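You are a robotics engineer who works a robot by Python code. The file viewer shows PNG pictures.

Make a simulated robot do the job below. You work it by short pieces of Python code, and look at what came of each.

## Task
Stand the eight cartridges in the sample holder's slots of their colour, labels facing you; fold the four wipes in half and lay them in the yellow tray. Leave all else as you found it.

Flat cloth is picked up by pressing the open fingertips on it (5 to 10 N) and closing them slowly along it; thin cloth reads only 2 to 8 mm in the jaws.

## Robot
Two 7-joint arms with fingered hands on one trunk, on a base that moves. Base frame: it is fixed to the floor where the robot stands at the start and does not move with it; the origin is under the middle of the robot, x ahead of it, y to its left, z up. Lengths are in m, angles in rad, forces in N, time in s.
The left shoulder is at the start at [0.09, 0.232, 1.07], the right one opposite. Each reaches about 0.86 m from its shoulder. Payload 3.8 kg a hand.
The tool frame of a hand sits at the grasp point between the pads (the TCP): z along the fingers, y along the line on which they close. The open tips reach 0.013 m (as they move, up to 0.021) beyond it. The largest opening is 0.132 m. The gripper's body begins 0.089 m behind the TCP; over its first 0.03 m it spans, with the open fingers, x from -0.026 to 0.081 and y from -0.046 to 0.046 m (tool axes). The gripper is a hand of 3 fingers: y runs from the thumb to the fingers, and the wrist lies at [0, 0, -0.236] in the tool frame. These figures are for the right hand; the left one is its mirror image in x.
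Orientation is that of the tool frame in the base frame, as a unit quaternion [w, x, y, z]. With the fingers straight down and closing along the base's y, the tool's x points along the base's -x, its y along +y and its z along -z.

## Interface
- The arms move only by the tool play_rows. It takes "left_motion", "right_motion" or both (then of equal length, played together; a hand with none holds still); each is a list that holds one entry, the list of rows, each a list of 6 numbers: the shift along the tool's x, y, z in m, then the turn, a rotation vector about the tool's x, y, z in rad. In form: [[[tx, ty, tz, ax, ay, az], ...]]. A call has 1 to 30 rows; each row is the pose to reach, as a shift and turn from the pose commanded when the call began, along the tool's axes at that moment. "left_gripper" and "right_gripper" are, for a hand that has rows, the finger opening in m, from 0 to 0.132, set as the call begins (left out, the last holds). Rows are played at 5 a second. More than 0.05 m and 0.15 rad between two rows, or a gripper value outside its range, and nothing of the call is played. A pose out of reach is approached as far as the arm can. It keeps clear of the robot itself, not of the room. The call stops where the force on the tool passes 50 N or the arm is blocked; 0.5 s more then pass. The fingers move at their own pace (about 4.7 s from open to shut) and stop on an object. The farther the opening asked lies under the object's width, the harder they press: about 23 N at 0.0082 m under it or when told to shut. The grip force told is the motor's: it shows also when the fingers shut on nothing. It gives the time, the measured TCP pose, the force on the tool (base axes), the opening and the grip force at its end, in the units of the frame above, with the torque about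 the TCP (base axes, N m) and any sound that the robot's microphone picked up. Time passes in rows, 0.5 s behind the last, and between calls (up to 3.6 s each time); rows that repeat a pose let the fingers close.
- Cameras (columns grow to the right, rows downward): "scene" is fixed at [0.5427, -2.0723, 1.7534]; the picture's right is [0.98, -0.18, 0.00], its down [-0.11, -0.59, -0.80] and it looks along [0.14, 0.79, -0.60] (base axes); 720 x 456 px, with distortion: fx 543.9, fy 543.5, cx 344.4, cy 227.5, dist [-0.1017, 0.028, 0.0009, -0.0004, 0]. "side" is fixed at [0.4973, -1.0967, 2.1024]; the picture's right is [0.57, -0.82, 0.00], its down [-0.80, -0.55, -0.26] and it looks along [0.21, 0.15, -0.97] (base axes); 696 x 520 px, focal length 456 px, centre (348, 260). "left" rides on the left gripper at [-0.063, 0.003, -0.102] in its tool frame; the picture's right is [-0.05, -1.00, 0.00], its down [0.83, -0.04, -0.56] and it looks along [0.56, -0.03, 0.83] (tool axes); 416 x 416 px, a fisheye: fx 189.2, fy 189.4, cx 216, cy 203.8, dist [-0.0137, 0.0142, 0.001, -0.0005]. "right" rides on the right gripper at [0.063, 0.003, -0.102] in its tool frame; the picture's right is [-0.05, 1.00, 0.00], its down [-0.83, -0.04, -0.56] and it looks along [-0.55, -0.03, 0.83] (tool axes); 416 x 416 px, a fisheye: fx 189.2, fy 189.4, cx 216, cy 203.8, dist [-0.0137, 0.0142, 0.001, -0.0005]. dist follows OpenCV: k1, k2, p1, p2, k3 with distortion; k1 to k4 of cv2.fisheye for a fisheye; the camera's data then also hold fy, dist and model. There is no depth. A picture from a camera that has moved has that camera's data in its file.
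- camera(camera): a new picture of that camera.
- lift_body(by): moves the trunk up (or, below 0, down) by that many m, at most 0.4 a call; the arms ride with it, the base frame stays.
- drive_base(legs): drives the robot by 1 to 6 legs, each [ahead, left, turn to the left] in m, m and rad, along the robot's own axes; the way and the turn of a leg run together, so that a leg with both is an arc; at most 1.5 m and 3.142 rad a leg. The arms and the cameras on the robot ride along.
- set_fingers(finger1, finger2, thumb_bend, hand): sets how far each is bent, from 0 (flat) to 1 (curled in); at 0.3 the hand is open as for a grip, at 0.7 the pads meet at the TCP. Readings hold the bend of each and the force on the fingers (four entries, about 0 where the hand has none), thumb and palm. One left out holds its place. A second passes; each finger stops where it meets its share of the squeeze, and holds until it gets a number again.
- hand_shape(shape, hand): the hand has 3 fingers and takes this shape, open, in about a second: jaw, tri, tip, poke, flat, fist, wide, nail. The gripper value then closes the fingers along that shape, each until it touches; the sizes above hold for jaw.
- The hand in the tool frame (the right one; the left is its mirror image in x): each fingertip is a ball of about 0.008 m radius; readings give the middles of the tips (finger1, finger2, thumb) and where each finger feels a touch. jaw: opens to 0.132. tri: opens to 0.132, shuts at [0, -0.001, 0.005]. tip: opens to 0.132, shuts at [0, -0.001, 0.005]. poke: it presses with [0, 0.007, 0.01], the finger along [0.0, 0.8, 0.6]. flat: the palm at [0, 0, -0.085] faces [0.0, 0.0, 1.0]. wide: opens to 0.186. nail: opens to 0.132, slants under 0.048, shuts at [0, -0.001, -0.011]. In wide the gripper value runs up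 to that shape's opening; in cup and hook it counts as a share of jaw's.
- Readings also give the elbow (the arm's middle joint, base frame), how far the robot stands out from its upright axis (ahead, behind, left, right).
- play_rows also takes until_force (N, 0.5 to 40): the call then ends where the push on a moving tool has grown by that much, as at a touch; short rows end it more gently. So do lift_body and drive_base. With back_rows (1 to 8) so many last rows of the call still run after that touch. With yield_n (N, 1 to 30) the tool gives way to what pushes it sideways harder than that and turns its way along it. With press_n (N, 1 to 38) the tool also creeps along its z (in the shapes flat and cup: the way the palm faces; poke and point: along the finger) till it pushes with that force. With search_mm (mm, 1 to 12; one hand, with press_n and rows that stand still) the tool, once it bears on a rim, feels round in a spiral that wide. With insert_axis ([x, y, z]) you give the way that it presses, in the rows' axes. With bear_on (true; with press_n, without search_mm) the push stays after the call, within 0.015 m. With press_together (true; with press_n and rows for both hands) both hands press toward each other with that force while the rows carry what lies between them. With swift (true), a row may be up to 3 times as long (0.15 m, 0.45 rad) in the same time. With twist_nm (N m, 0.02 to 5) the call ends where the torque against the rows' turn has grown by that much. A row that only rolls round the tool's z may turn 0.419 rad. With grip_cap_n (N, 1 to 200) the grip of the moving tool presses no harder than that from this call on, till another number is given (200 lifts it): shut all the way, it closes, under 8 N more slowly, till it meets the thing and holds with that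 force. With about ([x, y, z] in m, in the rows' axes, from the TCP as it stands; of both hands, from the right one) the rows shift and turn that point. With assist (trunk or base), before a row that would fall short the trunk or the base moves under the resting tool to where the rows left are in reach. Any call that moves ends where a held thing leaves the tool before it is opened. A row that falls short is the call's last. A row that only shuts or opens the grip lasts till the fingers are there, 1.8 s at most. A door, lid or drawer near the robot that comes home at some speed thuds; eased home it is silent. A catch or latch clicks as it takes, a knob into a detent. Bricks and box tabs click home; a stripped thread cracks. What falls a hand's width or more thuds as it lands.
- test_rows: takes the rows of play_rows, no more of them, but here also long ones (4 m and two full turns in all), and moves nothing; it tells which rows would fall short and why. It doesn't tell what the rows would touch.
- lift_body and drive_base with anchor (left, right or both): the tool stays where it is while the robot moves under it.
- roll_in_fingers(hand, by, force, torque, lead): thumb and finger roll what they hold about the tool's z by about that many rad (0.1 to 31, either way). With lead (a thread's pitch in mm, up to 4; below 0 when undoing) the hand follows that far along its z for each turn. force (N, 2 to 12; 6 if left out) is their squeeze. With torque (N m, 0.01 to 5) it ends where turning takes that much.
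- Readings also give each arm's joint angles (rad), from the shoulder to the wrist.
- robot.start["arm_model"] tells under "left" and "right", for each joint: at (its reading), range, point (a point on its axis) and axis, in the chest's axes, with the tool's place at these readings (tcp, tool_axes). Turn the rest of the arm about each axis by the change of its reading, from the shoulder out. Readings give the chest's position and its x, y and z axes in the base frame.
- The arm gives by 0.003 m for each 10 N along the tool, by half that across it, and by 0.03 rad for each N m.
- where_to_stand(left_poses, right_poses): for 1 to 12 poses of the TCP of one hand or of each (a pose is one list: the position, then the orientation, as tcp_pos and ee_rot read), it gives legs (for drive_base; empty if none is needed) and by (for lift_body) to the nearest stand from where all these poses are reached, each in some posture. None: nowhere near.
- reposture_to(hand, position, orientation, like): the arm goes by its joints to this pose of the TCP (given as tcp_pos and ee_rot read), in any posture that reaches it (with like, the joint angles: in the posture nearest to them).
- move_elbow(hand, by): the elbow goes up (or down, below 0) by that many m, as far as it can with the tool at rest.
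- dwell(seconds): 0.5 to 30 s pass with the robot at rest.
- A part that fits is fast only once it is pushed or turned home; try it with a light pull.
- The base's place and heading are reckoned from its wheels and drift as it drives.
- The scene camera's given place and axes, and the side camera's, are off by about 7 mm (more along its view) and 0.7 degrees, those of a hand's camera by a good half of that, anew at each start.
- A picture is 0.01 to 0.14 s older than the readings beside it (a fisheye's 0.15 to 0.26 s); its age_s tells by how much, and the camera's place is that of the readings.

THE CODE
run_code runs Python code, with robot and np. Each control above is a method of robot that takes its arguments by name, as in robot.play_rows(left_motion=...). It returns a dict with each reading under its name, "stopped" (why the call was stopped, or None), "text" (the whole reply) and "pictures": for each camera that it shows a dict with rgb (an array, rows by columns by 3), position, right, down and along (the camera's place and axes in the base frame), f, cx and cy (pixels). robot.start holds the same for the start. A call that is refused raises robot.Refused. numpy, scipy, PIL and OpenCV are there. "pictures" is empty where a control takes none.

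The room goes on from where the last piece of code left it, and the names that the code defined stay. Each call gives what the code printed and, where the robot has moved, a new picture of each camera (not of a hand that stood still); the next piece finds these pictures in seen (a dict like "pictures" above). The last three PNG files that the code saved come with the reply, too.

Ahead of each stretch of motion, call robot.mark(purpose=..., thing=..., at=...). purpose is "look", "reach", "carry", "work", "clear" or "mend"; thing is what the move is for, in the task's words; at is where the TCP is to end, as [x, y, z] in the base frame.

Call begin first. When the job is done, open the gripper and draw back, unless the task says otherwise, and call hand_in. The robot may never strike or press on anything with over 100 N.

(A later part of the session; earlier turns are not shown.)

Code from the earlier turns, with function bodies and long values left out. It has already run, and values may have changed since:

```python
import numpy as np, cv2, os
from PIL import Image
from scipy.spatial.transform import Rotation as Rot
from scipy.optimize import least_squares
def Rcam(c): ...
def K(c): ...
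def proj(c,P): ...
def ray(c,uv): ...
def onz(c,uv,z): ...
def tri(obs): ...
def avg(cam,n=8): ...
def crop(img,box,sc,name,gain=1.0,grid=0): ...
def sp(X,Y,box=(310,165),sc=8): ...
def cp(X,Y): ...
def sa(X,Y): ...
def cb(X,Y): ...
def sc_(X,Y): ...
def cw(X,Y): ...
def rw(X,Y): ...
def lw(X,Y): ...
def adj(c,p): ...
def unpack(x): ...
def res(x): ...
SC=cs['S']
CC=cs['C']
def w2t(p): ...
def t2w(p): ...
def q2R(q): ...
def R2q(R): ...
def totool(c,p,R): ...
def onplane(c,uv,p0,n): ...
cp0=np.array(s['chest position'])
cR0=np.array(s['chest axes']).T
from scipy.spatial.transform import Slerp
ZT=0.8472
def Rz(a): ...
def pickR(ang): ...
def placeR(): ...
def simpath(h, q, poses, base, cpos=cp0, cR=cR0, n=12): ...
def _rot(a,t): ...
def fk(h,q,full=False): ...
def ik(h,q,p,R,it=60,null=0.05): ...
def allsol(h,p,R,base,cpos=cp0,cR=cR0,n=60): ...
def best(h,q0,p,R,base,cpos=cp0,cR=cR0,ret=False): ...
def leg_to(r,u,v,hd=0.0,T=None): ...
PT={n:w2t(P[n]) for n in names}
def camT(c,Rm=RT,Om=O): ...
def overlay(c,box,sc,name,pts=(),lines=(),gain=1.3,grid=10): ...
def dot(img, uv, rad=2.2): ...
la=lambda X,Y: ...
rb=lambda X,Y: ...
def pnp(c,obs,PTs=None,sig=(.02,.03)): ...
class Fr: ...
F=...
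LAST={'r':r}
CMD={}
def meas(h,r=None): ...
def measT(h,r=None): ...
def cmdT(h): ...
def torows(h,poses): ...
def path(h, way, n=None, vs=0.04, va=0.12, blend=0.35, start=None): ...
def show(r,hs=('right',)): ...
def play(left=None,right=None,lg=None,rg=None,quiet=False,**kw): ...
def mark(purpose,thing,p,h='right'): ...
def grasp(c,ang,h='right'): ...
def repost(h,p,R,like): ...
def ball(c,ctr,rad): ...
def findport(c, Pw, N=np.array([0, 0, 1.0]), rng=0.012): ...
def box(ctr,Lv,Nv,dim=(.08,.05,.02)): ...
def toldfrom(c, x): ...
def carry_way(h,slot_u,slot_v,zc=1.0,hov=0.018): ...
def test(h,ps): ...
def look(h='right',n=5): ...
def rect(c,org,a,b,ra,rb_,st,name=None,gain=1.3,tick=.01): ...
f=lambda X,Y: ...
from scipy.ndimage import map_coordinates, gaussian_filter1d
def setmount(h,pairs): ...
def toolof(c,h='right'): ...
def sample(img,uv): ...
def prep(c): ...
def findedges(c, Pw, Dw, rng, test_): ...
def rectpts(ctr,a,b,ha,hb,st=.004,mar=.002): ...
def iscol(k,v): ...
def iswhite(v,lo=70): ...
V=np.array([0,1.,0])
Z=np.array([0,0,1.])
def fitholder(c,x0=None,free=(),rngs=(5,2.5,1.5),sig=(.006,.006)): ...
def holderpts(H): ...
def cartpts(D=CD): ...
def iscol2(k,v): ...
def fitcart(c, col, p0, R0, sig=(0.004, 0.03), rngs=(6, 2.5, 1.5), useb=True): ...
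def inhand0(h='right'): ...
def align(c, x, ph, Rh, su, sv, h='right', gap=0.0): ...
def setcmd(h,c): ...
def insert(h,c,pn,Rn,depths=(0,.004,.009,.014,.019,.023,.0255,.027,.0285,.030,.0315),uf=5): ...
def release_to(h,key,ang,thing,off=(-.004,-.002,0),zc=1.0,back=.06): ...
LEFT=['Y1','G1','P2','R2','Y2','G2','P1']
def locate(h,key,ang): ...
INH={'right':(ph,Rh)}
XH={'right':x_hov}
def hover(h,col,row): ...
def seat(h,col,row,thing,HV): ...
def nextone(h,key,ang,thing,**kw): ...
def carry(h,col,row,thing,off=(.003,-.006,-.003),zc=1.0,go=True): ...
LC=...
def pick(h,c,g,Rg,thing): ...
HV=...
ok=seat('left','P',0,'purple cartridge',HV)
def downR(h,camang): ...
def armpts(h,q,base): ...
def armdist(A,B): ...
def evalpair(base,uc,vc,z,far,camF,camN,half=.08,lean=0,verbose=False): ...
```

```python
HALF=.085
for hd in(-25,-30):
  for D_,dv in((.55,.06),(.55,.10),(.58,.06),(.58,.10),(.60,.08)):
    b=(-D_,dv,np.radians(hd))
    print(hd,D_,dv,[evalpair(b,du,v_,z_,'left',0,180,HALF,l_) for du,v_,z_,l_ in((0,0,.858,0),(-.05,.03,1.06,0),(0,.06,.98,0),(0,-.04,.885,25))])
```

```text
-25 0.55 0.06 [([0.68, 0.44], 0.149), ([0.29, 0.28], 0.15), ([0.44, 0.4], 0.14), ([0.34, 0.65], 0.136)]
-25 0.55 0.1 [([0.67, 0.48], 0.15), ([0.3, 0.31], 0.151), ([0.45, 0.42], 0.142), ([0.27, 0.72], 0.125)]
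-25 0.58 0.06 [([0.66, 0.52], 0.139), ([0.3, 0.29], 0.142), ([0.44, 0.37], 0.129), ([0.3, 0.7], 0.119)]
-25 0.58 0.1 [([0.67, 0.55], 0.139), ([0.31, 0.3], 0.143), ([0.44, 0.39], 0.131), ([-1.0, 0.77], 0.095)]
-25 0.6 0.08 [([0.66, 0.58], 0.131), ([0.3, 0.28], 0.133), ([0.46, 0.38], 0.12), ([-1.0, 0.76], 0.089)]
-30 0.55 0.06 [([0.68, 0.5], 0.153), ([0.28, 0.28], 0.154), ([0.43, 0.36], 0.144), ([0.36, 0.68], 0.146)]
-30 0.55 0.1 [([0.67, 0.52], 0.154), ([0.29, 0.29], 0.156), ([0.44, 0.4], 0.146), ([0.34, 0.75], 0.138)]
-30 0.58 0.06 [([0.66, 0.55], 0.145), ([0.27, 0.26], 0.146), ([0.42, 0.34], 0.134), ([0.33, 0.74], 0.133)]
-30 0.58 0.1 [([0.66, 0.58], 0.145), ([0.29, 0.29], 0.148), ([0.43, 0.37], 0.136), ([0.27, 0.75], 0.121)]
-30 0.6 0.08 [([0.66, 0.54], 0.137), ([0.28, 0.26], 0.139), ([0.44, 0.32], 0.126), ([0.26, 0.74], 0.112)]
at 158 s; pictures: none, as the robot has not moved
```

```python
def baseT(r=None,h='right'):
    x,y,a=(r or LAST['r'])['robot x, y, heading']; p=F[h].t([x,y,0]); return np.array([p[0],p[1],a-F[h].yaw])
HD=np.radians(-30)
def formation(h,D_,dv,z,base=None):
    b=baseT(h=h) if base is None else base; a=b[2]-HD
    sg=1 if h=='left' else -1
    p=np.array([b[0],b[1],0])+Rz(a)@np.array([D_+sg*HALF,-dv,z])
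    return p,Rz(a)@downR(h,0 if h=='left' else 180)
print(baseT())
fl=formation('left',.56,.07,.99);fr=formation('right',.56,.07,.99); print(fl[0],fr[0])
p,R=cmdT('left'); sl=Slerp([0,1],Rot.from_matrix([R,fl[1]]))
psL=[(p,R)]*3+path('left',[(p+[-.035,0,.05],R),(np.array([.25,-.76,1.02]),sl(.55).as_matrix()),fl],vs=.04,va=.12)
psR=path('right',[(np.array([.10,-.95,1.01]),downR('right',-125)),fr],vs=.04,va=.12)
n=max(len(psL)+4,len(psR)+9); psR=[cmdT('right')]*(n-len(psR))+psR; psL=psL+[psL[-1]]*(n-len(psL))
t=robot.test_rows(right_motion=[torows('right',psR)],left_motion=[torows('left',psL)]); print(n,t['text'])
if 'every row' in t['text']:
    mark('reach','pink wipe',fl[0],'left'); r=play(left=psL,right=psR,lg=.058,rg=.058)
```

```text
[-0.3062 -0.8667  0.002 ]
[ 0.2841 -0.6011  0.99  ] [ 0.1399 -0.6889  0.99  ]
26 every row is in reach
left fingertips at the last pose, as now bent (base frame): [[0.837, -0.702, 0.986], [0.818, -0.717, 0.986], [0.866, -0.757, 0.988]]
right fingertips at the last pose, as now bent (base frame): [[0.68, -0.817, 0.987], [0.698, -0.802, 0.987], [0.74, -0.873, 0.988]]
t 164.6 stopped None
left tcp [ 0.2851 -0.6012  0.9889] err [ 0.001  -0.0002 -0.0011] [-0.004 -0.001 -0.   ] F [-0.1 -0.5 -0.2] M [ 0.09 -0.01  0.  ] gap 0.0581 grip 0.1
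   q [2.232, 1.176, -1.34, 1.293, -1.33, 1.796, -0.408] elbow [ 0.04 -0.45  1.15] ff [0.0, 0.0, 0.0, 0.0, 0.1, 0.0] tips [[-0.0119, 0.0363, 0.005], [0.012, 0.0366, 0.0051], [0.0005, -0.0383, 0.0044]]
right tcp [ 0.1397 -0.6883  0.9915] err [-0.0002  0.0006  0.0015] [ 0.001  0.004 -0.   ] F [ 0.2 -0.1  0. ] M [ 0.02  0.05 -0.01] gap 0.0579 grip 0.2
   q [2.602, 0.26, -1.513, 1.061, -1.03, 1.593, 2.389] elbow [ 0.05 -0.97  1.21] ff [0.0, 0.0, 0.1, 0.0, 0.1, 0.0] tips [[0.0123, 0.0368, 0.0054], [-0.0109, 0.036, 0.0049], [0.0004, -0.0386, 0.0037]]
   ["left joints allow a turn about the tool's z of: [2.618, -3.491]", "right joints allow a turn about the tool's z of: [0.698, -5.411]"]
at 165 s; pictures: scene, right, left, side
```

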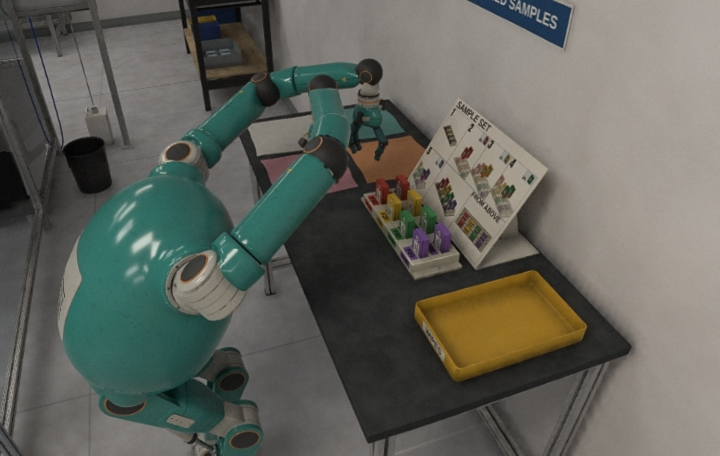

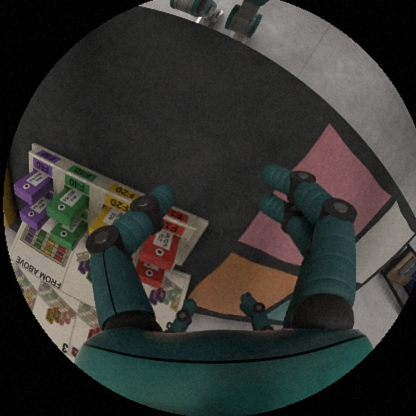

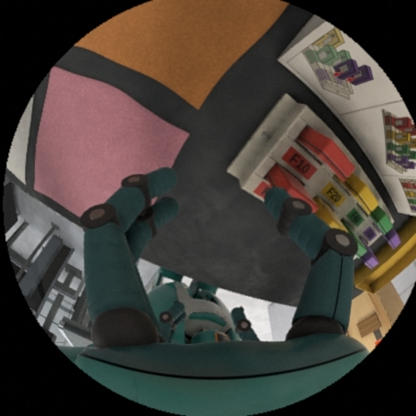

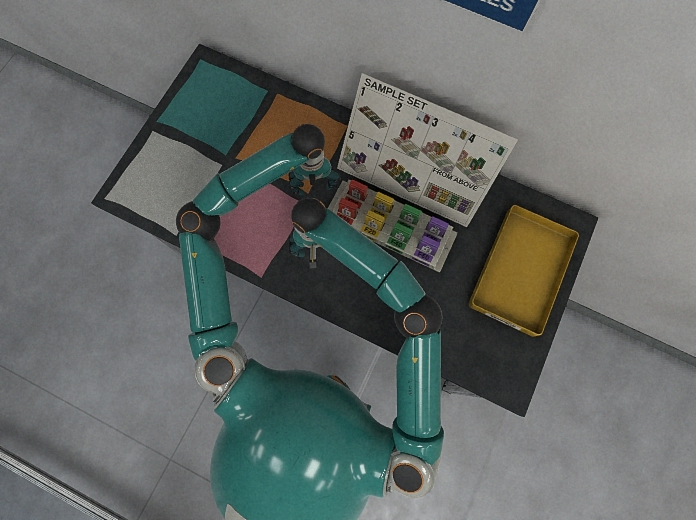

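```python
def drive(u,v,hd,via=()):
    x,y,a=LAST['r']['robot x, y, heading']; legs=[]; Fm=F['right']
    for (uu,vv,hh) in list(via)+[(u,v,hd)]:
        tgt=Fm.w([uu,vv,0]); dh=Fm.yaw+hh-a; d=Rz(-a)@(tgt-np.array([x,y,tgt[2]]))
        k=1 if abs(dh)<1e-6 else (dh/2)/np.sin(dh/2); d=Rz(-dh/2)@d*k
        legs.append([float(d[0]),float(d[1]),float(dh)]); x,y,a=tgt[0],tgt[1],a+dh
    print('legs',np.round(legs,3).tolist())
    r=robot.drive_base(legs=legs); LAST['r']=r
    for h in F: CMD[h]=meas(h,r)
    show(r,('left','right')); print('base',baseT()); return r
WIPE={k:np.array([PT[k+n] for n in('NL','FL','FR','NR')]) for k in 'wpt'}
WIPE['o']=np.array([PT['oNL'],PT['oFL'],PT['oFL']+PT['oNR']-PT['oNL'],PT['oNR']])
wc=WIPE['p'].mean(0); print(wc)
mark('reach','pink wipe',wc+[HALF,0,.143],'left')
r=drive(wc[0]-.56,wc[1]+.07,HD)
```

```text
[ 0.1515 -0.4386  0.8472]
legs [[-0.23, 0.46, -0.526]]
t 169.2 stopped None
left tcp [ 0.2304 -0.445   0.9886] err [0. 0. 0.] [0. 0. 0.] F [-0.3 -0.2  0. ] M [ 0.04 -0.06  0.  ] gap 0.0581 grip 0.0
   q [2.232, 1.178, -1.34, 1.297, -1.33, 1.794, -0.407] elbow [ 0.09 -0.19  1.15] ff [0.0, 0.0, 0.0, 0.0, 0.1, 0.0] tips [[-0.0119, 0.0363, 0.005], [0.012, 0.0366, 0.0051], [0.0005, -0.0383, 0.0044]]
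right tcp [ 0.0627 -0.4457  0.9916] err [0. 0. 0.] [0. 0. 0.] F [ 0.2 -0.   0.4] M [ 0.02  0.05 -0.01] gap 0.0579 grip 0.1
   q [2.602, 0.258, -1.513, 1.061, -1.03, 1.595, 2.389] elbow [-0.16 -0.65  1.21] ff [0.0, 0.0, 0.1, 0.0, 0.1, 0.1] tips [[0.0123, 0.0368, 0.0054], [-0.0109, 0.036, 0.0049], [0.0004, -0.0386, 0.0037]]
base [-0.4127 -0.3769 -0.526 ]
at 169 s; pictures: scene, right, left, side
```

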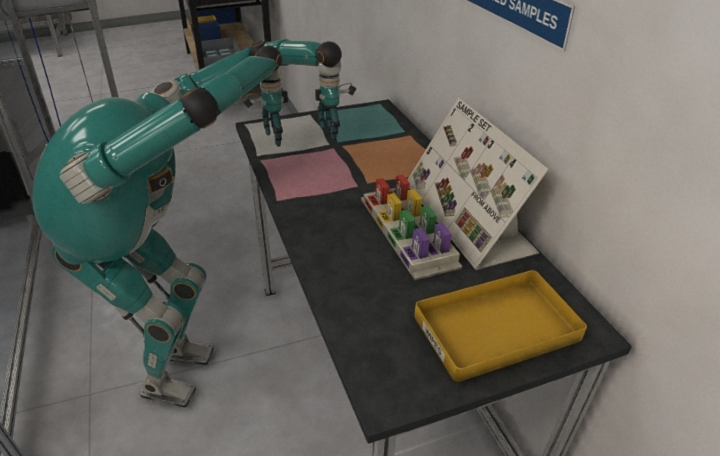

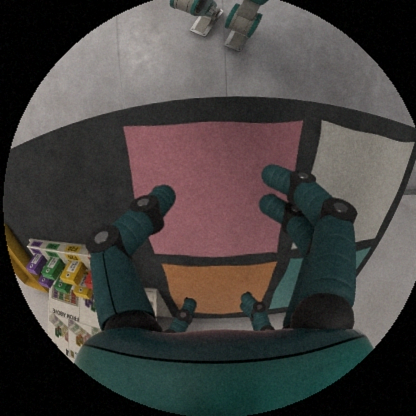

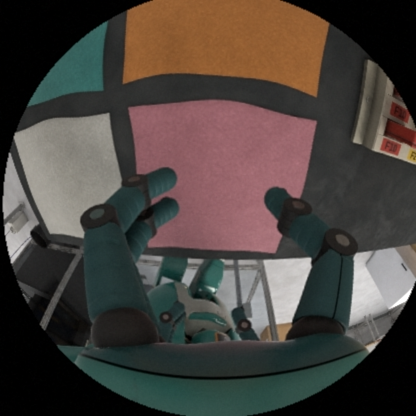

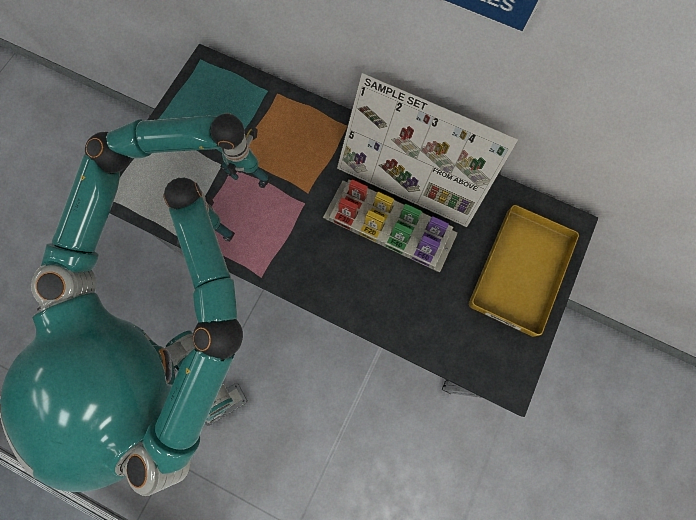

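```python
ST=camT(SC); CT=camT(CC)
def edges2(c,Pw,Dw,rng,test_,mask=None):
    img=prep(c); uv=proj(c,Pw); Hh,Ww=img.shape[:2]
    tn=proj(c,Pw+Dw[:,0]*1e-4)-uv; tn/=np.linalg.norm(tn,axis=1)[:,None]
    n=np.c_[-tn[:,1],tn[:,0]]; n*=np.sign(((proj(c,Pw+Dw[:,1]*1e-4)-uv)*n).sum(1))[:,None]
    ts=np.arange(-rng-2,rng+2.01,.125); S=sample(img,uv[:,None]+ts[None,:,None]*n[:,None]); out=[]
    for i in range(len(uv)):
        if not(4<uv[i,0]<Ww-5 and 4<uv[i,1]<Hh-5): continue
        if c.get('model')=='fisheye' and np.hypot(*(uv[i]-[216,204]))>200: continue
        gq=gaussian_filter1d(S[i].sum(1),4,order=1)
        cand=[j for j in range(16,len(ts)-16) if gq[j]>=gq[j-1] and gq[j]>gq[j+1] and gq[j]>1.5 and test_(i,S[i,j+14],S[i,j-14])]
        if not cand: continue
        j=max(cand,key=lambda j:gq[j]); out.append((i,uv[i]+ts[j]*n[i],n[i]))
    return out
def isw(k,v):
    r_,g_,b_=v
    return dict(p=r_>1.2*g_ and b_>.95*g_ and r_>70,o=r_>1.25*g_ and g_>1.25*b_,t=g_>1.15*r_ and b_>1.1*r_ and g_>75,w=v.min()>90 and v.max()<1.3*v.min())[k]
def isdark(v): return v.max()<85 and v.max()<1.35*v.min()+4
OUT={}
for k,Cn in WIPE.items():
    Pp=[];D=[]
    for i in range(4):
        a,b=Cn[i],Cn[(i+1)%4]; t=(b-a)/np.linalg.norm(b-a); nn=np.cross(t,Z)
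        for s_ in np.linspace(.04,.96,24): Pp.append(a+(b-a)*s_);D.append([t,nn])
    Pp=np.array(Pp);D=np.array(D); E=edges2(ST,Pp,D,3.5,lambda i,a,b:isw(k,a) and isdark(b))
    I=[e[0] for e in E]; Q=onz(ST,[e[1] for e in E],ZT); OUT[k]=(Q,D[I],np.array(I)//24)
    print(k,len(I),[ (Q[np.array(I)//24==j].mean(0)[:2]).round(4).tolist() for j in range(4)])
def regwipes(c,keys,x0=None,rngs=(9,4,2),sig=(.012,.012)):
    Pp=np.concatenate([OUT[k][0] for k in keys]);D=np.concatenate([OUT[k][1] for k in keys]);Kc=sum([[k]*len(OUT[k][0]) for k in keys],[])
    x=np.zeros(6) if x0 is None else np.array(x0)
    for rng in rngs:
        ca=adj(c,x); ca['_sp']=prep(c); E=edges2(ca,Pp,D,rng,lambda i,a,b:isw(Kc[i],a) and isdark(b))
        I=[e[0] for e in E];uv=np.array([e[1] for e in E]);n=np.array([e[2] for e in E])
        f=lambda y:np.r_[((proj(adj(c,y),Pp[I])-uv)*n).sum(1)/.6,y[:3]/sig[0],y[3:]/[.006,.006,sig[1]]]
        o=least_squares(f,x,loss='cauchy',x_scale=.001); x=o.x
    return x,len(I),float(np.median(np.abs(o.fun[:-6]))*.6)
def refit(h,c,x,ref):
    # move that hand's frame so that the map point ref is told rightly
    m2t=toldfrom(c,x); told=F[h].w(m2t(ref)); F[h]=Fr(F[h].yaw-x[5],ref,told)
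CS={}
for h,nm in(('left','a.png'),('right','b.png')):
    c=look(h); x,n,e=regwipes(c,'wpto'); print(h,x,n,e,'centre told-map',toldfrom(c,x)(wc)-wc); CS[h]=(c,x)
    overlay(adj(c,x),(0,0,416,340),2.6,nm,np.concatenate([OUT[k][0] for k in OUT]))
```

```text
w 96 [[0.1535, -0.0342], [0.2821, -0.1602], [0.1495, -0.2855], [0.0309, -0.1535]]
p 96 [[0.1537, -0.3155], [0.2813, -0.4416], [0.1488, -0.5665], [0.0306, -0.4351]]
t 96 [[0.4411, -0.0344], [0.5684, -0.1599], [0.4348, -0.2858], [0.3171, -0.1535]]
o 94 [[0.4396, -0.3158], [0.5676, -0.4437], [0.4244, -0.5669], [0.3164, -0.4352]]
left [ 0.0006  0.0117 -0.0035 -0.0002  0.003  -0.0005] 191 0.1296527038460649 centre told-map [ 0.0001 -0.0117  0.0031]
right [-0.0053  0.0143  0.003  -0.0032  0.0015  0.012 ] 262 0.13106578154219523 centre told-map [ 0.0055 -0.0154 -0.0028]
at 169 s; pictures: a.png, b.png
```

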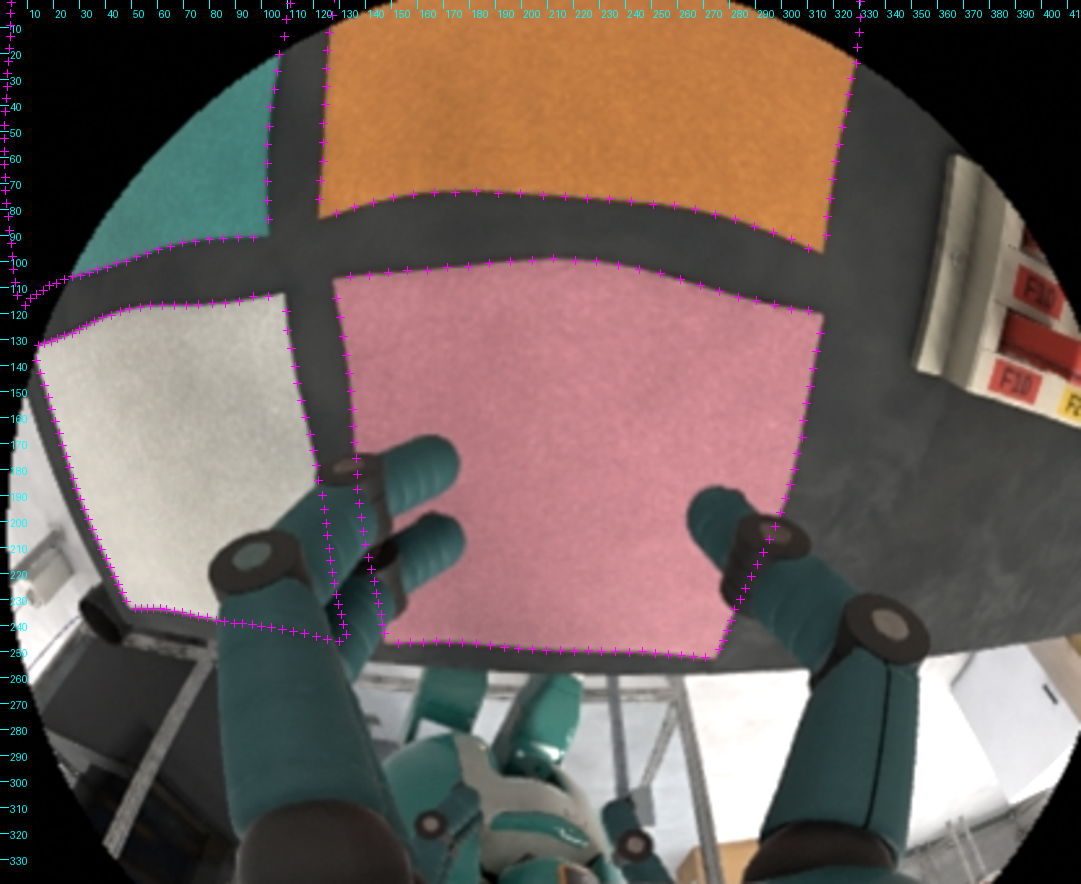

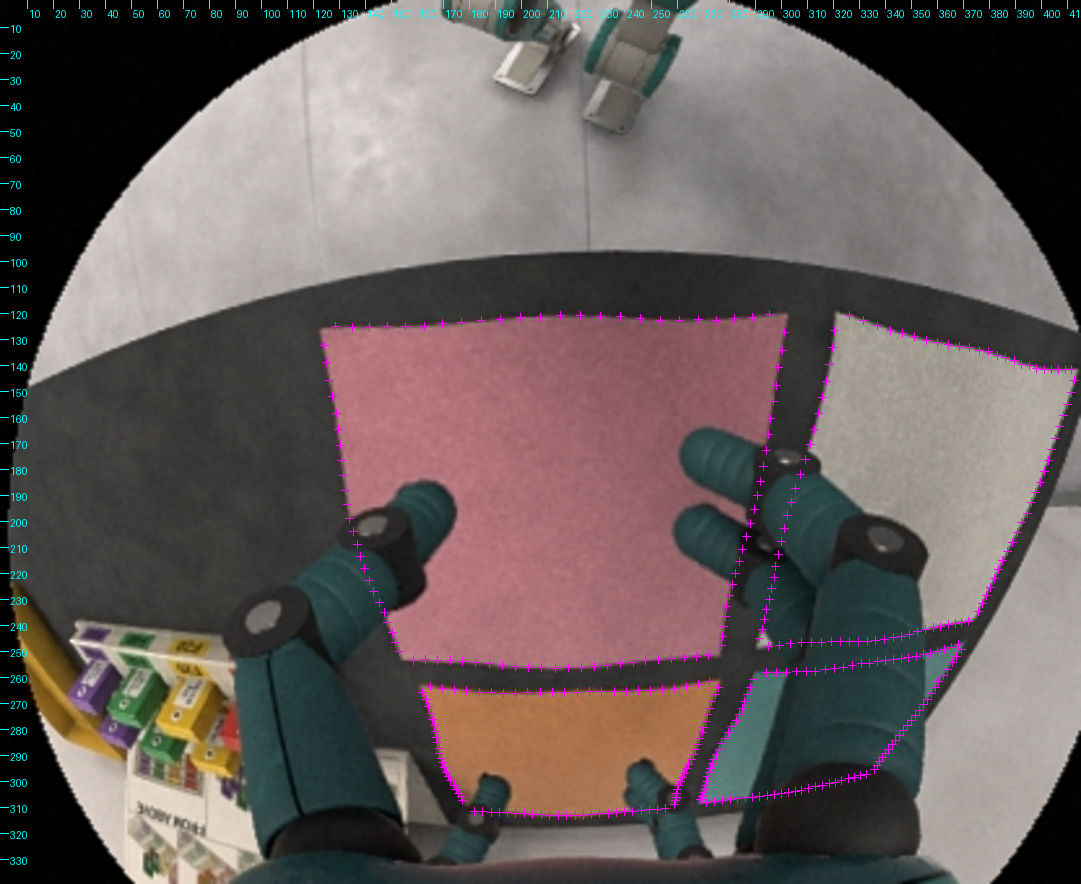

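```python
def refit(h,c,x,ref):
    m2t=toldfrom(c,x); q=m2t(ref); q[2]=ref[2]; told=F[h].w(q); F[h]=Fr(F[h].yaw-x[5],ref,told)
for h in CS: refit(h,*CS[h],wc+[HALF*(1 if h=='left' else -1),0,0])
ZC={'right':.8625,'left':.8665}   # TCP height at which the tips meet the cloth
def centreline(k):
    Q,D,S=OUT[k]; a=np.polyfit(Q[S==0][:,0],Q[S==0][:,1],1); b=np.polyfit(Q[S==2][:,0],Q[S==2][:,1],1); m=(a+b)/2
    uc=(Q[S==1][:,0].mean()+Q[S==3][:,0].mean())/2
    return {h:np.array([uc+sg*HALF,np.polyval(m,uc+sg*HALF),ZC[h]]) for h,sg in(('left',1),('right',-1))},np.degrees(np.arctan(m[0]))
HS=('left','right')
def both(ways,**kw):
    n=max(len(path(h,ways[h],**kw)) for h in HS); kw.pop('n',None)
    return {h:path(h,ways[h],n=n,**kw) for h in HS}
def test2(ps):
    n=len(ps['left']); k=int(np.ceil(n/30)); idx=list(range(n-1,-1,-k))[::-1]
    t=robot.test_rows(**{h+'_motion':[torows(h,[ps[h][i] for i in idx])] for h in HS}); ok='every row' in t['text']
    if not ok: print(t['text'])
    return ok
pin,ang=centreline('p'); print(pin,ang)
RW={'left':downR('left',ang),'right':downR('right',180+ang)}
ps=both({h:[(pin[h]+[0,0,.04],RW[h]),(pin[h]+[0,0,.005],RW[h])] for h in HS},vs=.025)
if test2(ps):
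    mark('reach','pink wipe',pin['left'],'left')
    r=play(**ps,lg=.05,rg=.05)
    r=play(**{h:[cmdT(h)]*5 for h in HS},press_n=6)
```

```text
{'left': array([ 0.2409, -0.4448,  0.8665]), 'right': array([ 0.0709, -0.4376,  0.8625])} -2.4155596972302913
t 171.0 stopped None
left tcp [ 0.2409 -0.4442  0.8719] err [-0.      0.0006  0.0004] [-0.001 -0.006  0.002] F [-0.4 -0.1  0.2] M [ 0.02 -0.07  0.01] gap 0.0493 grip 0.1
   q [2.03, 1.15, -1.368, 1.363, -1.422, 1.578, -0.415] elbow [ 0.1  -0.18  1.1 ] ff [0.0, 0.1, 0.0, 0.0, 0.0, 0.1] tips [[-0.0123, 0.0332, 0.005], [0.0123, 0.0325, 0.0057], [-0.0002, -0.0342, 0.0039]]
right tcp [ 0.0703 -0.4372  0.8675] err [-0.0007  0.0005  0.    ] [-0.002  0.004  0.006] F [0.1 0.1 0.5] M [-0.01  0.03 -0.01] gap 0.0506 grip 0.0
   q [2.429, 0.218, -1.627, 1.152, -1.147, 1.386, 2.471] elbow [-0.14 -0.64  1.15] ff [0.1, 0.1, 0.1, 0.0, 0.1, 0.1] tips [[0.0118, 0.0336, 0.0048], [-0.0119, 0.0314, 0.0052], [-0.0003, -0.0339, 0.0039]]
   ["left joints allow a turn about the tool's z of: [2.443, -3.491]", "right joints allow a turn about the tool's z of: [0.524, -5.411]"]
t 172.4 stopped None
left tcp [ 0.241  -0.4447  0.8651] err [0. 0. 0.] [0. 0. 0.] F [0.7 0.3 7.4] M [ 0.21 -0.01 -0.02] gap 0.0497 grip 0.1
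   q [2.019, 1.145, -1.37, 1.363, -1.431, 1.567, -0.414] elbow [ 0.1  -0.18  1.1 ] ff [0.0, 0.0, 0.0, 0.0, 0.0, 0.0] tips [[-0.0123, 0.0332, 0.005], [0.0129, 0.0321, 0.0049], [-0.0002, -0.0342, 0.0039]]
right tcp [ 0.0705 -0.4369  0.8611] err [0. 0. 0.] [0. 0. 0.] F [ 0.3 -0.7  6.4] M [0.16 0.06 0.  ] gap 0.0502 grip 0.1
   q [2.419, 0.216, -1.634, 1.155, -1.154, 1.372, 2.484] elbow [-0.14 -0.64  1.14] ff [0.0, 0.1, 0.1, 0.0, 0.0, 0.0] tips [[0.0118, 0.0336, 0.0048], [-0.0119, 0.0314, 0.0052], [-0.0003, -0.0339, 0.0039]]
   ["left joints allow a turn about the tool's z of: [2.443, -3.491]", "right joints allow a turn about the tool's z of: [0.524, -5.411]"]
at 172 s; pictures: scene, right, left, side
```

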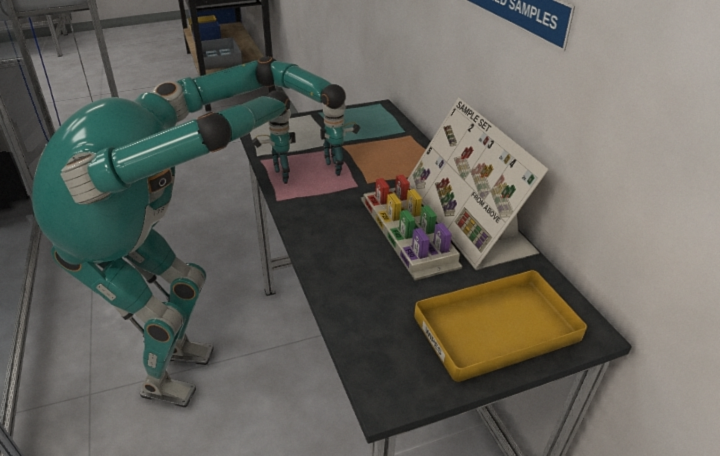

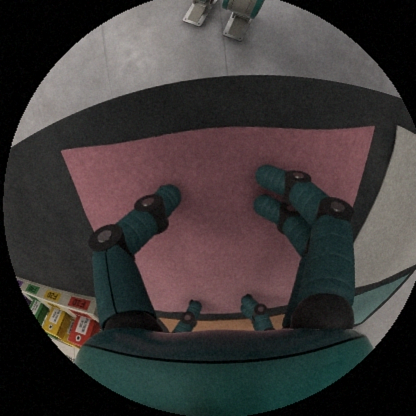

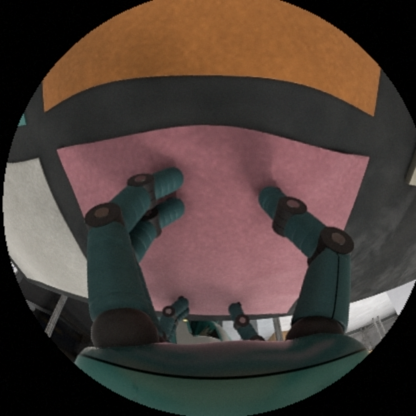

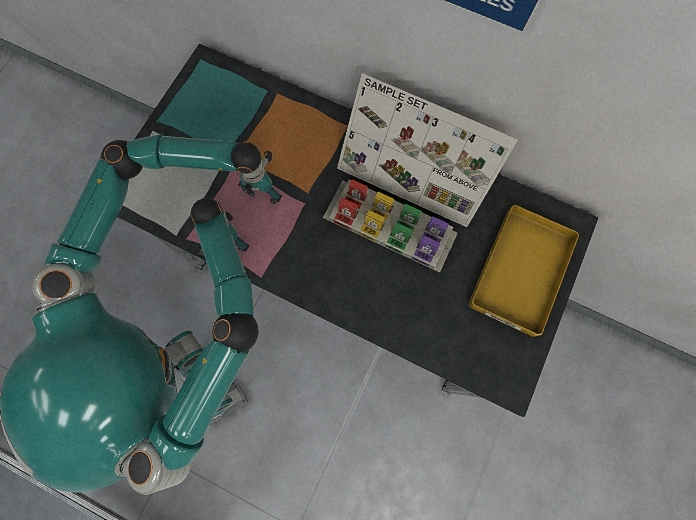

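```python
ROLL=.022
def Rx(a): return Rot.from_euler('x',a).as_matrix()
mark('work','pink wipe',pin['left'],'left')
r=play(**{h:[(cmdT(h)[0],Rx(ROLL)@cmdT(h)[1])]*3 for h in HS},press_n=7)
lev={h:(F[h].R.T@r[h+'_ft_torque'])[0]/r[h+'_wrist_force'][2] for h in HS}; print(lev)
if all(abs(v)<.022 for v in lev.values()):
    r=play(**{h:[cmdT(h)]*11 for h in HS},press_n=7,lg=0,rg=0)
```

```text
t 173.5 stopped None
left tcp [ 0.241 -0.445  0.865] err [0. 0. 0.] [0. 0. 0.] F [0.5 0.  6.5] M [-0.12 -0.05  0.01] gap 0.0502 grip 0.0
   q [2.023, 1.133, -1.375, 1.347, -1.433, 1.581, -0.415] elbow [ 0.1  -0.18  1.1 ] ff [0.0, 0.0, 0.0, 0.1, 0.1, 0.0] tips [[-0.0123, 0.0332, 0.005], [0.0129, 0.0321, 0.0049], [-0.0002, -0.0342, 0.0039]]
right tcp [ 0.0704 -0.4379  0.8616] err [0. 0. 0.] [0. 0. 0.] F [ 0.7 -0.3  8.9] M [-0.31  0.07  0.01] gap 0.0495 grip 0.0
   q [2.414, 0.229, -1.628, 1.168, -1.154, 1.361, 2.484] elbow [-0.14 -0.65  1.14] ff [0.0, 0.1, 0.0, 0.0, 0.1, 0.0] tips [[0.0117, 0.033, 0.0059], [-0.0116, 0.0333, 0.0047], [-0.0003, -0.0339, 0.0039]]
   ["left joints allow a turn about the tool's z of: [2.443, -3.491]", "right joints allow a turn about the tool's z of: [0.524, -5.411]"]
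{'left': np.float64(-0.01841099992248582), 'right': np.float64(-0.035245536329687695)}
at 174 s; pictures: scene, side
```

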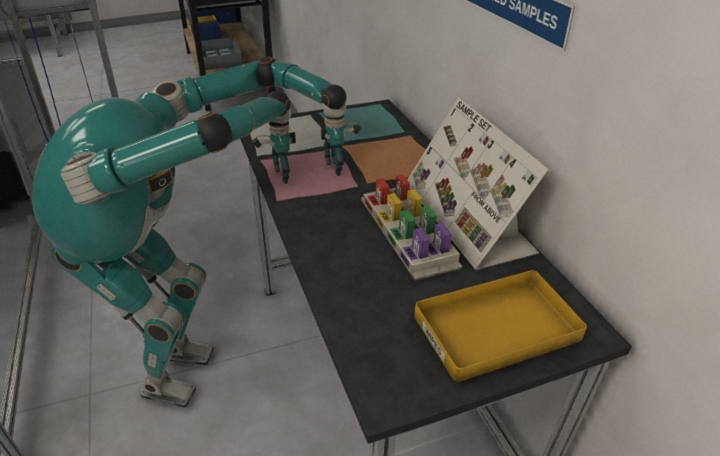

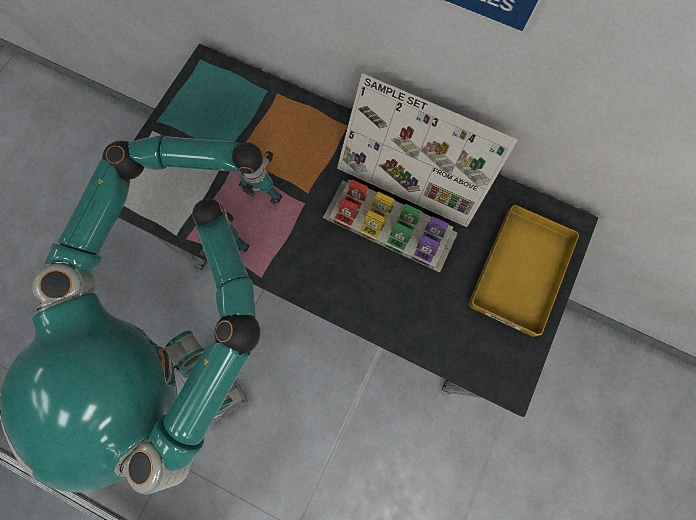

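```python
bk={'left':-.005,'right':-.010}
r=play(**{h:[(cmdT(h)[0],Rx(bk[h])@cmdT(h)[1])]*11 for h in HS},press_n=7,lg=0,rg=0)
cl,cr=look('left',3),look('right',3)
Image.fromarray(np.clip(np.concatenate([cv2.resize(c['rgb'][90:340,60:380],None,fx=2,fy=2,interpolation=cv2.INTER_CUBIC) for c in(cl,cr)],1)*1.4,0,255).astype(np.uint8)).save('a.png')
```

```text
t 176.2 stopped None
left tcp [ 0.2401 -0.4462  0.8655] err [0. 0. 0.] [0. 0. 0.] F [-0.2 -2.7  6.1] M [-0.02 -0.03  0.  ] gap 0.0084 grip 0.2
   q [2.023, 1.136, -1.372, 1.354, -1.429, 1.576, -0.419] elbow [ 0.1  -0.18  1.1 ] ff [0.1, 0.0, 0.0, 0.0, 4.3, 0.1] tips [[-0.0117, 0.0176, 0.0055], [0.0125, 0.0076, 0.0056], [0.0003, -0.0142, 0.0051]]
right tcp [ 0.0711 -0.4378  0.8585] err [0. 0. 0.] [0. 0. 0.] F [1.5 0.2 7.7] M [-0.01  0.01  0.01] gap 0.011 grip 22.2
   q [2.414, 0.225, -1.634, 1.169, -1.161, 1.356, 2.485] elbow [-0.14 -0.65  1.14] ff [0.1, 0.0, 0.0, 0.0, 0.0, 0.0] tips [[0.0126, 0.0032, 0.0002], [-0.012, -0.0011, 0.002], [0.0001, -0.0109, -0.0001]]
   ["left joints allow a turn about the tool's z of: [2.443, -3.491]", "right joints allow a turn about the tool's z of: [0.524, -5.411]"]
at 177 s; pictures: scene, right, left, side, a.png
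```

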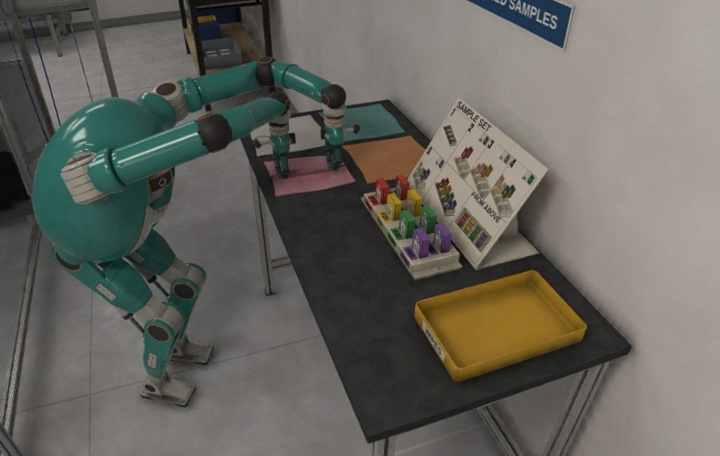

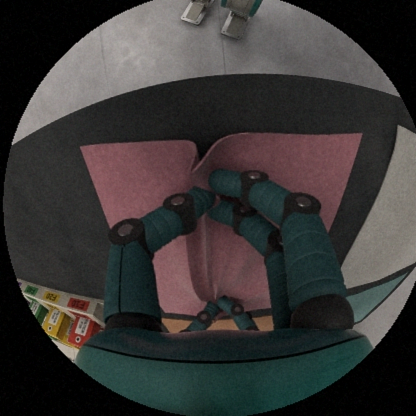

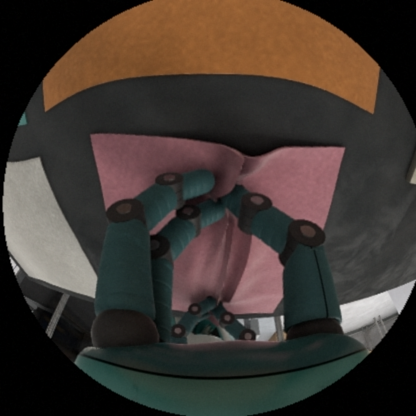

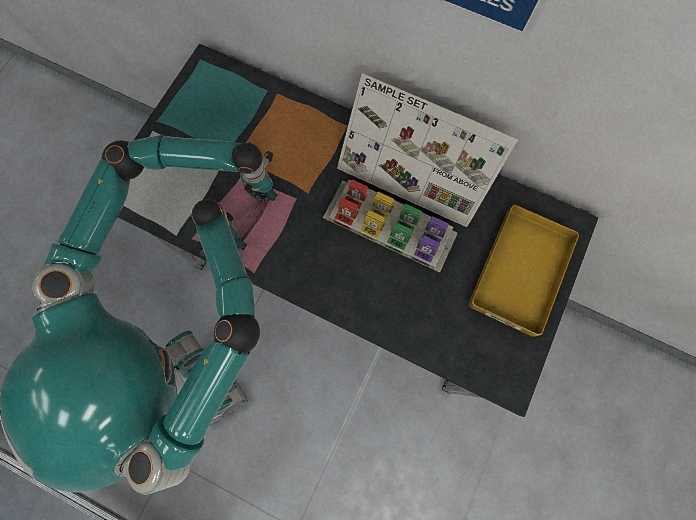

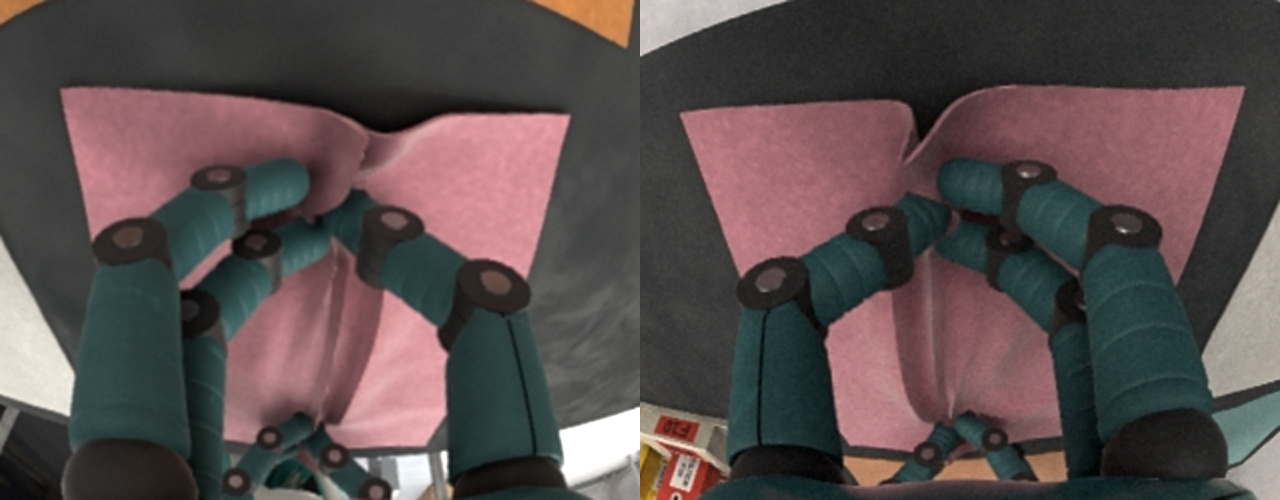

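```python
r=play(left=[cmdT('left')]*2,press_n=5,lg=0)
print(r['text'])
def pair(name='a.png',box=(60,90,380,340),sc=2,gain=1.4):
    cs_=[look(h,3) for h in HS]
    Image.fromarray(np.clip(np.concatenate([cv2.resize(c['rgb'][box[1]:box[3],box[0]:box[2]],None,fx=sc,fy=sc,interpolation=cv2.INTER_CUBIC) for c in cs_],1)*gain,0,255).astype(np.uint8)).save(name); return cs_
_=pair(box=(130,130,300,280),sc=3.6,gain=1.8)
```

```text
t 177.8 stopped None
left tcp [ 0.2401 -0.4442  0.8661] err [0. 0. 0.] [0. 0. 0.] F [-2.1 -0.2  5.1] M [ 0.1   0.03 -0.01] gap 0.0 grip 22.6
   q [2.023, 1.136, -1.372, 1.351, -1.428, 1.587, -0.422] elbow [ 0.1  -0.18  1.1 ] ff [0.0, 0.0, 0.0, 0.0, 0.0, 0.0] tips [[-0.0123, 0.0043, 0.0011], [0.0115, 0.0044, 0.006], [0.0001, -0.0066, 0.0043]]
   ["left joints allow a turn about the tool's z of: [2.443, -3.491]"]
t: 177.8
left_tcp_pos: [0.7804, -0.5975, 0.8691]
left_ee_rot: [0.0, -0.057, 0.998, 0.008]
left_wrist_force: [-2.0, -0.5, 5.1]
left_mean force: [-2.06, -0.48, 6.64]
left_ft_torque: [0.09, 0.04, -0.01]
left_finger_gap: 0.0
left_gripper_force: 22.6
left_shape: jaw
left_bend: [0.72, 0.71, 0.7]
left_finger forces: [0.0, 0.0, 0.0, 0.0, 0.0, 0.0]
left_fingertips: [[-0.0123, 0.0043, 0.0011], [0.0115, 0.0044, 0.006], [0.0001, -0.0066, 0.0043]]
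left_joint angles: [2.023, 1.136, -1.372, 1.351, -1.428, 1.587, -0.422]
left_elbow: [0.605, -0.3599, 1.1001]
right_tcp_pos: [0.615, -0.6171, 0.8592]
right_ee_rot: [0.004, -0.051, 0.999, 0.005]
right_wrist_force: [1.3, 0.4, 8.6]
right_mean force: [1.6, 0.59, 8.19]
right_ft_torque: [0.03, -0.03, 0.0]
right_finger_gap: 0.0073
right_gripper_force: 22.6
right_shape: jaw
right_bend: [0.73, 0.74, 0.66]
right_finger forces: [0.0, 0.1, 0.0, 0.0, 0.1, 0.0]
right_fingertips: [[0.0129, 0.002, 0.0008], [-0.0121, -0.0026, 0.0023], [-0.0002, -0.0113, 0.001]]
right_joint angles: [2.414, 0.225, -1.632, 1.169, -1.161, 1.356, 2.485]
right_elbow: [0.437, -0.8561, 1.1429]
left joints allow a turn about the tool's z of: [2.443, -3.491]
trunk travel left (down, up): [-0.35, 0.131]
robot x, y, heading: [0.1199, -0.62, -0.368]
stands out: [0.69, 0.28, 0.48, 0.31]
chest position: [0.1629, -0.6321, 1.0491]
chest axes: [[0.8164, -0.3135, -0.485], [0.3586, 0.9335, 0.0003], [0.4527, -0.1742, 0.8745]]
at 178 s; pictures: scene, side, a.png
```

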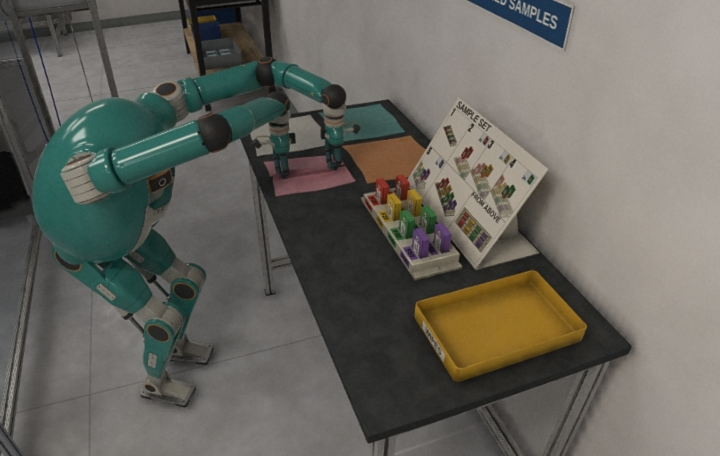

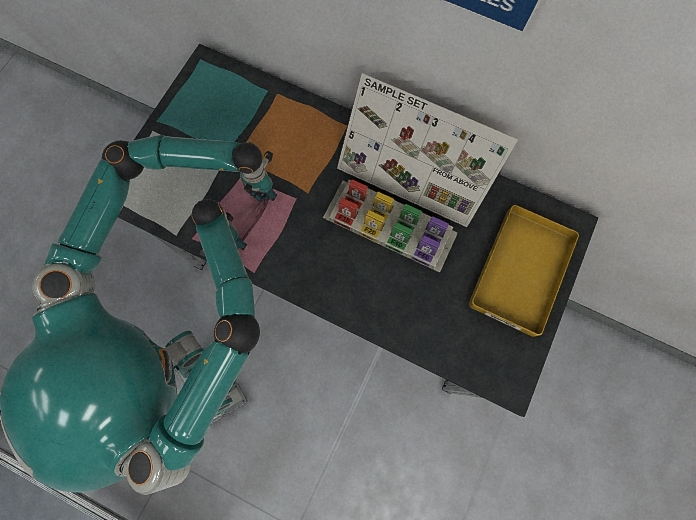

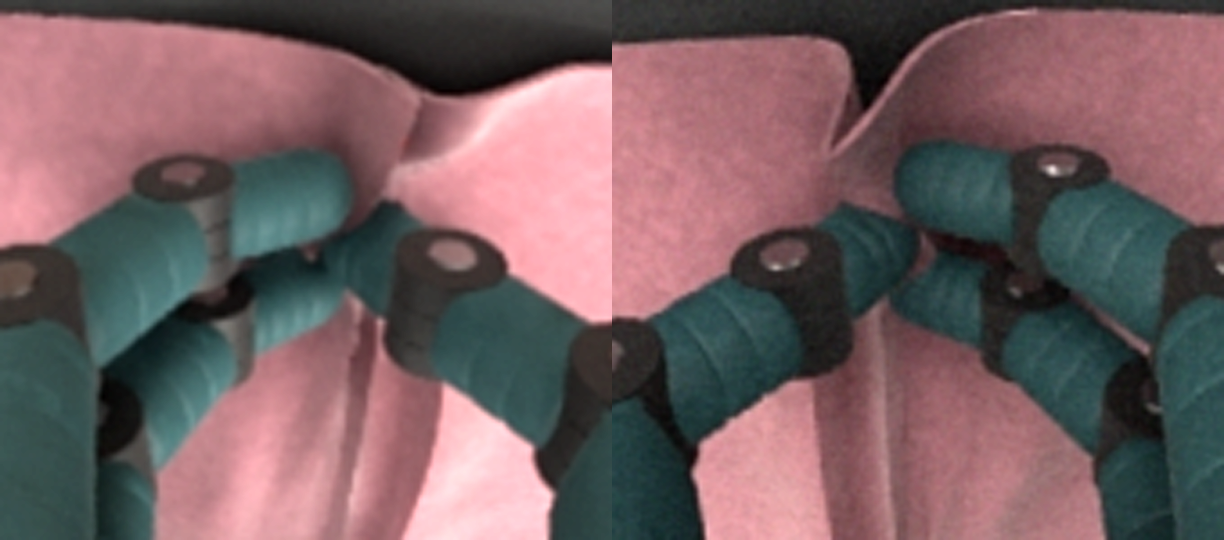

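```python
mark('work','pink wipe',cmdT('left')[0]+[0,0,.04],'left')
ps=both({h:[(cmdT(h)[0]+[0,0,.04],cmdT(h)[1])] for h in HS},vs=.012)
r=play(**ps)
_=pair(box=(40,60,400,340),sc=1.8,gain=1.5)
crop(avg('scene',3)['rgb'],(230,110,390,220),6,'b.png',1.5)
```

```text
t 179.3 stopped None
left tcp [ 0.2409 -0.4443  0.9037] err [ 0.0008 -0.0001 -0.0024] [ 0. -0.  0.] F [-1.3  0.2 -0.3] M [-0.01  0.   -0.01] gap 0.0 grip 22.8
   q [2.08, 1.138, -1.349, 1.321, -1.408, 1.66, -0.433] elbow [ 0.1  -0.18  1.11] ff [0.0, 0.0, 0.1, 0.0, 0.0, 0.1] tips [[-0.0123, 0.0043, 0.0011], [0.0115, 0.0044, 0.006], [0.0001, -0.0066, 0.0043]]
right tcp [ 0.0715 -0.4373  0.8953] err [ 0.0004  0.0005 -0.0032] [0.    0.004 0.002] F [ 1.3 -0.1  0.1] M [0.01 0.01 0.  ] gap 0.0046 grip 23.0
   q [2.463, 0.237, -1.597, 1.141, -1.122, 1.422, 2.466] elbow [-0.14 -0.65  1.16] ff [0.0, 0.0, 0.0, 0.1, 0.0, 0.0] tips [[0.0129, 0.002, 0.0008], [-0.0121, -0.0017, 0.0037], [0.0006, -0.0096, 0.0017]]
   ["left joints allow a turn about the tool's z of: [2.443, -3.491]", "right joints allow a turn about the tool's z of: [1.047, -5.411]"]
at 179 s; pictures: scene, right, left, side, a.png, b.png
```

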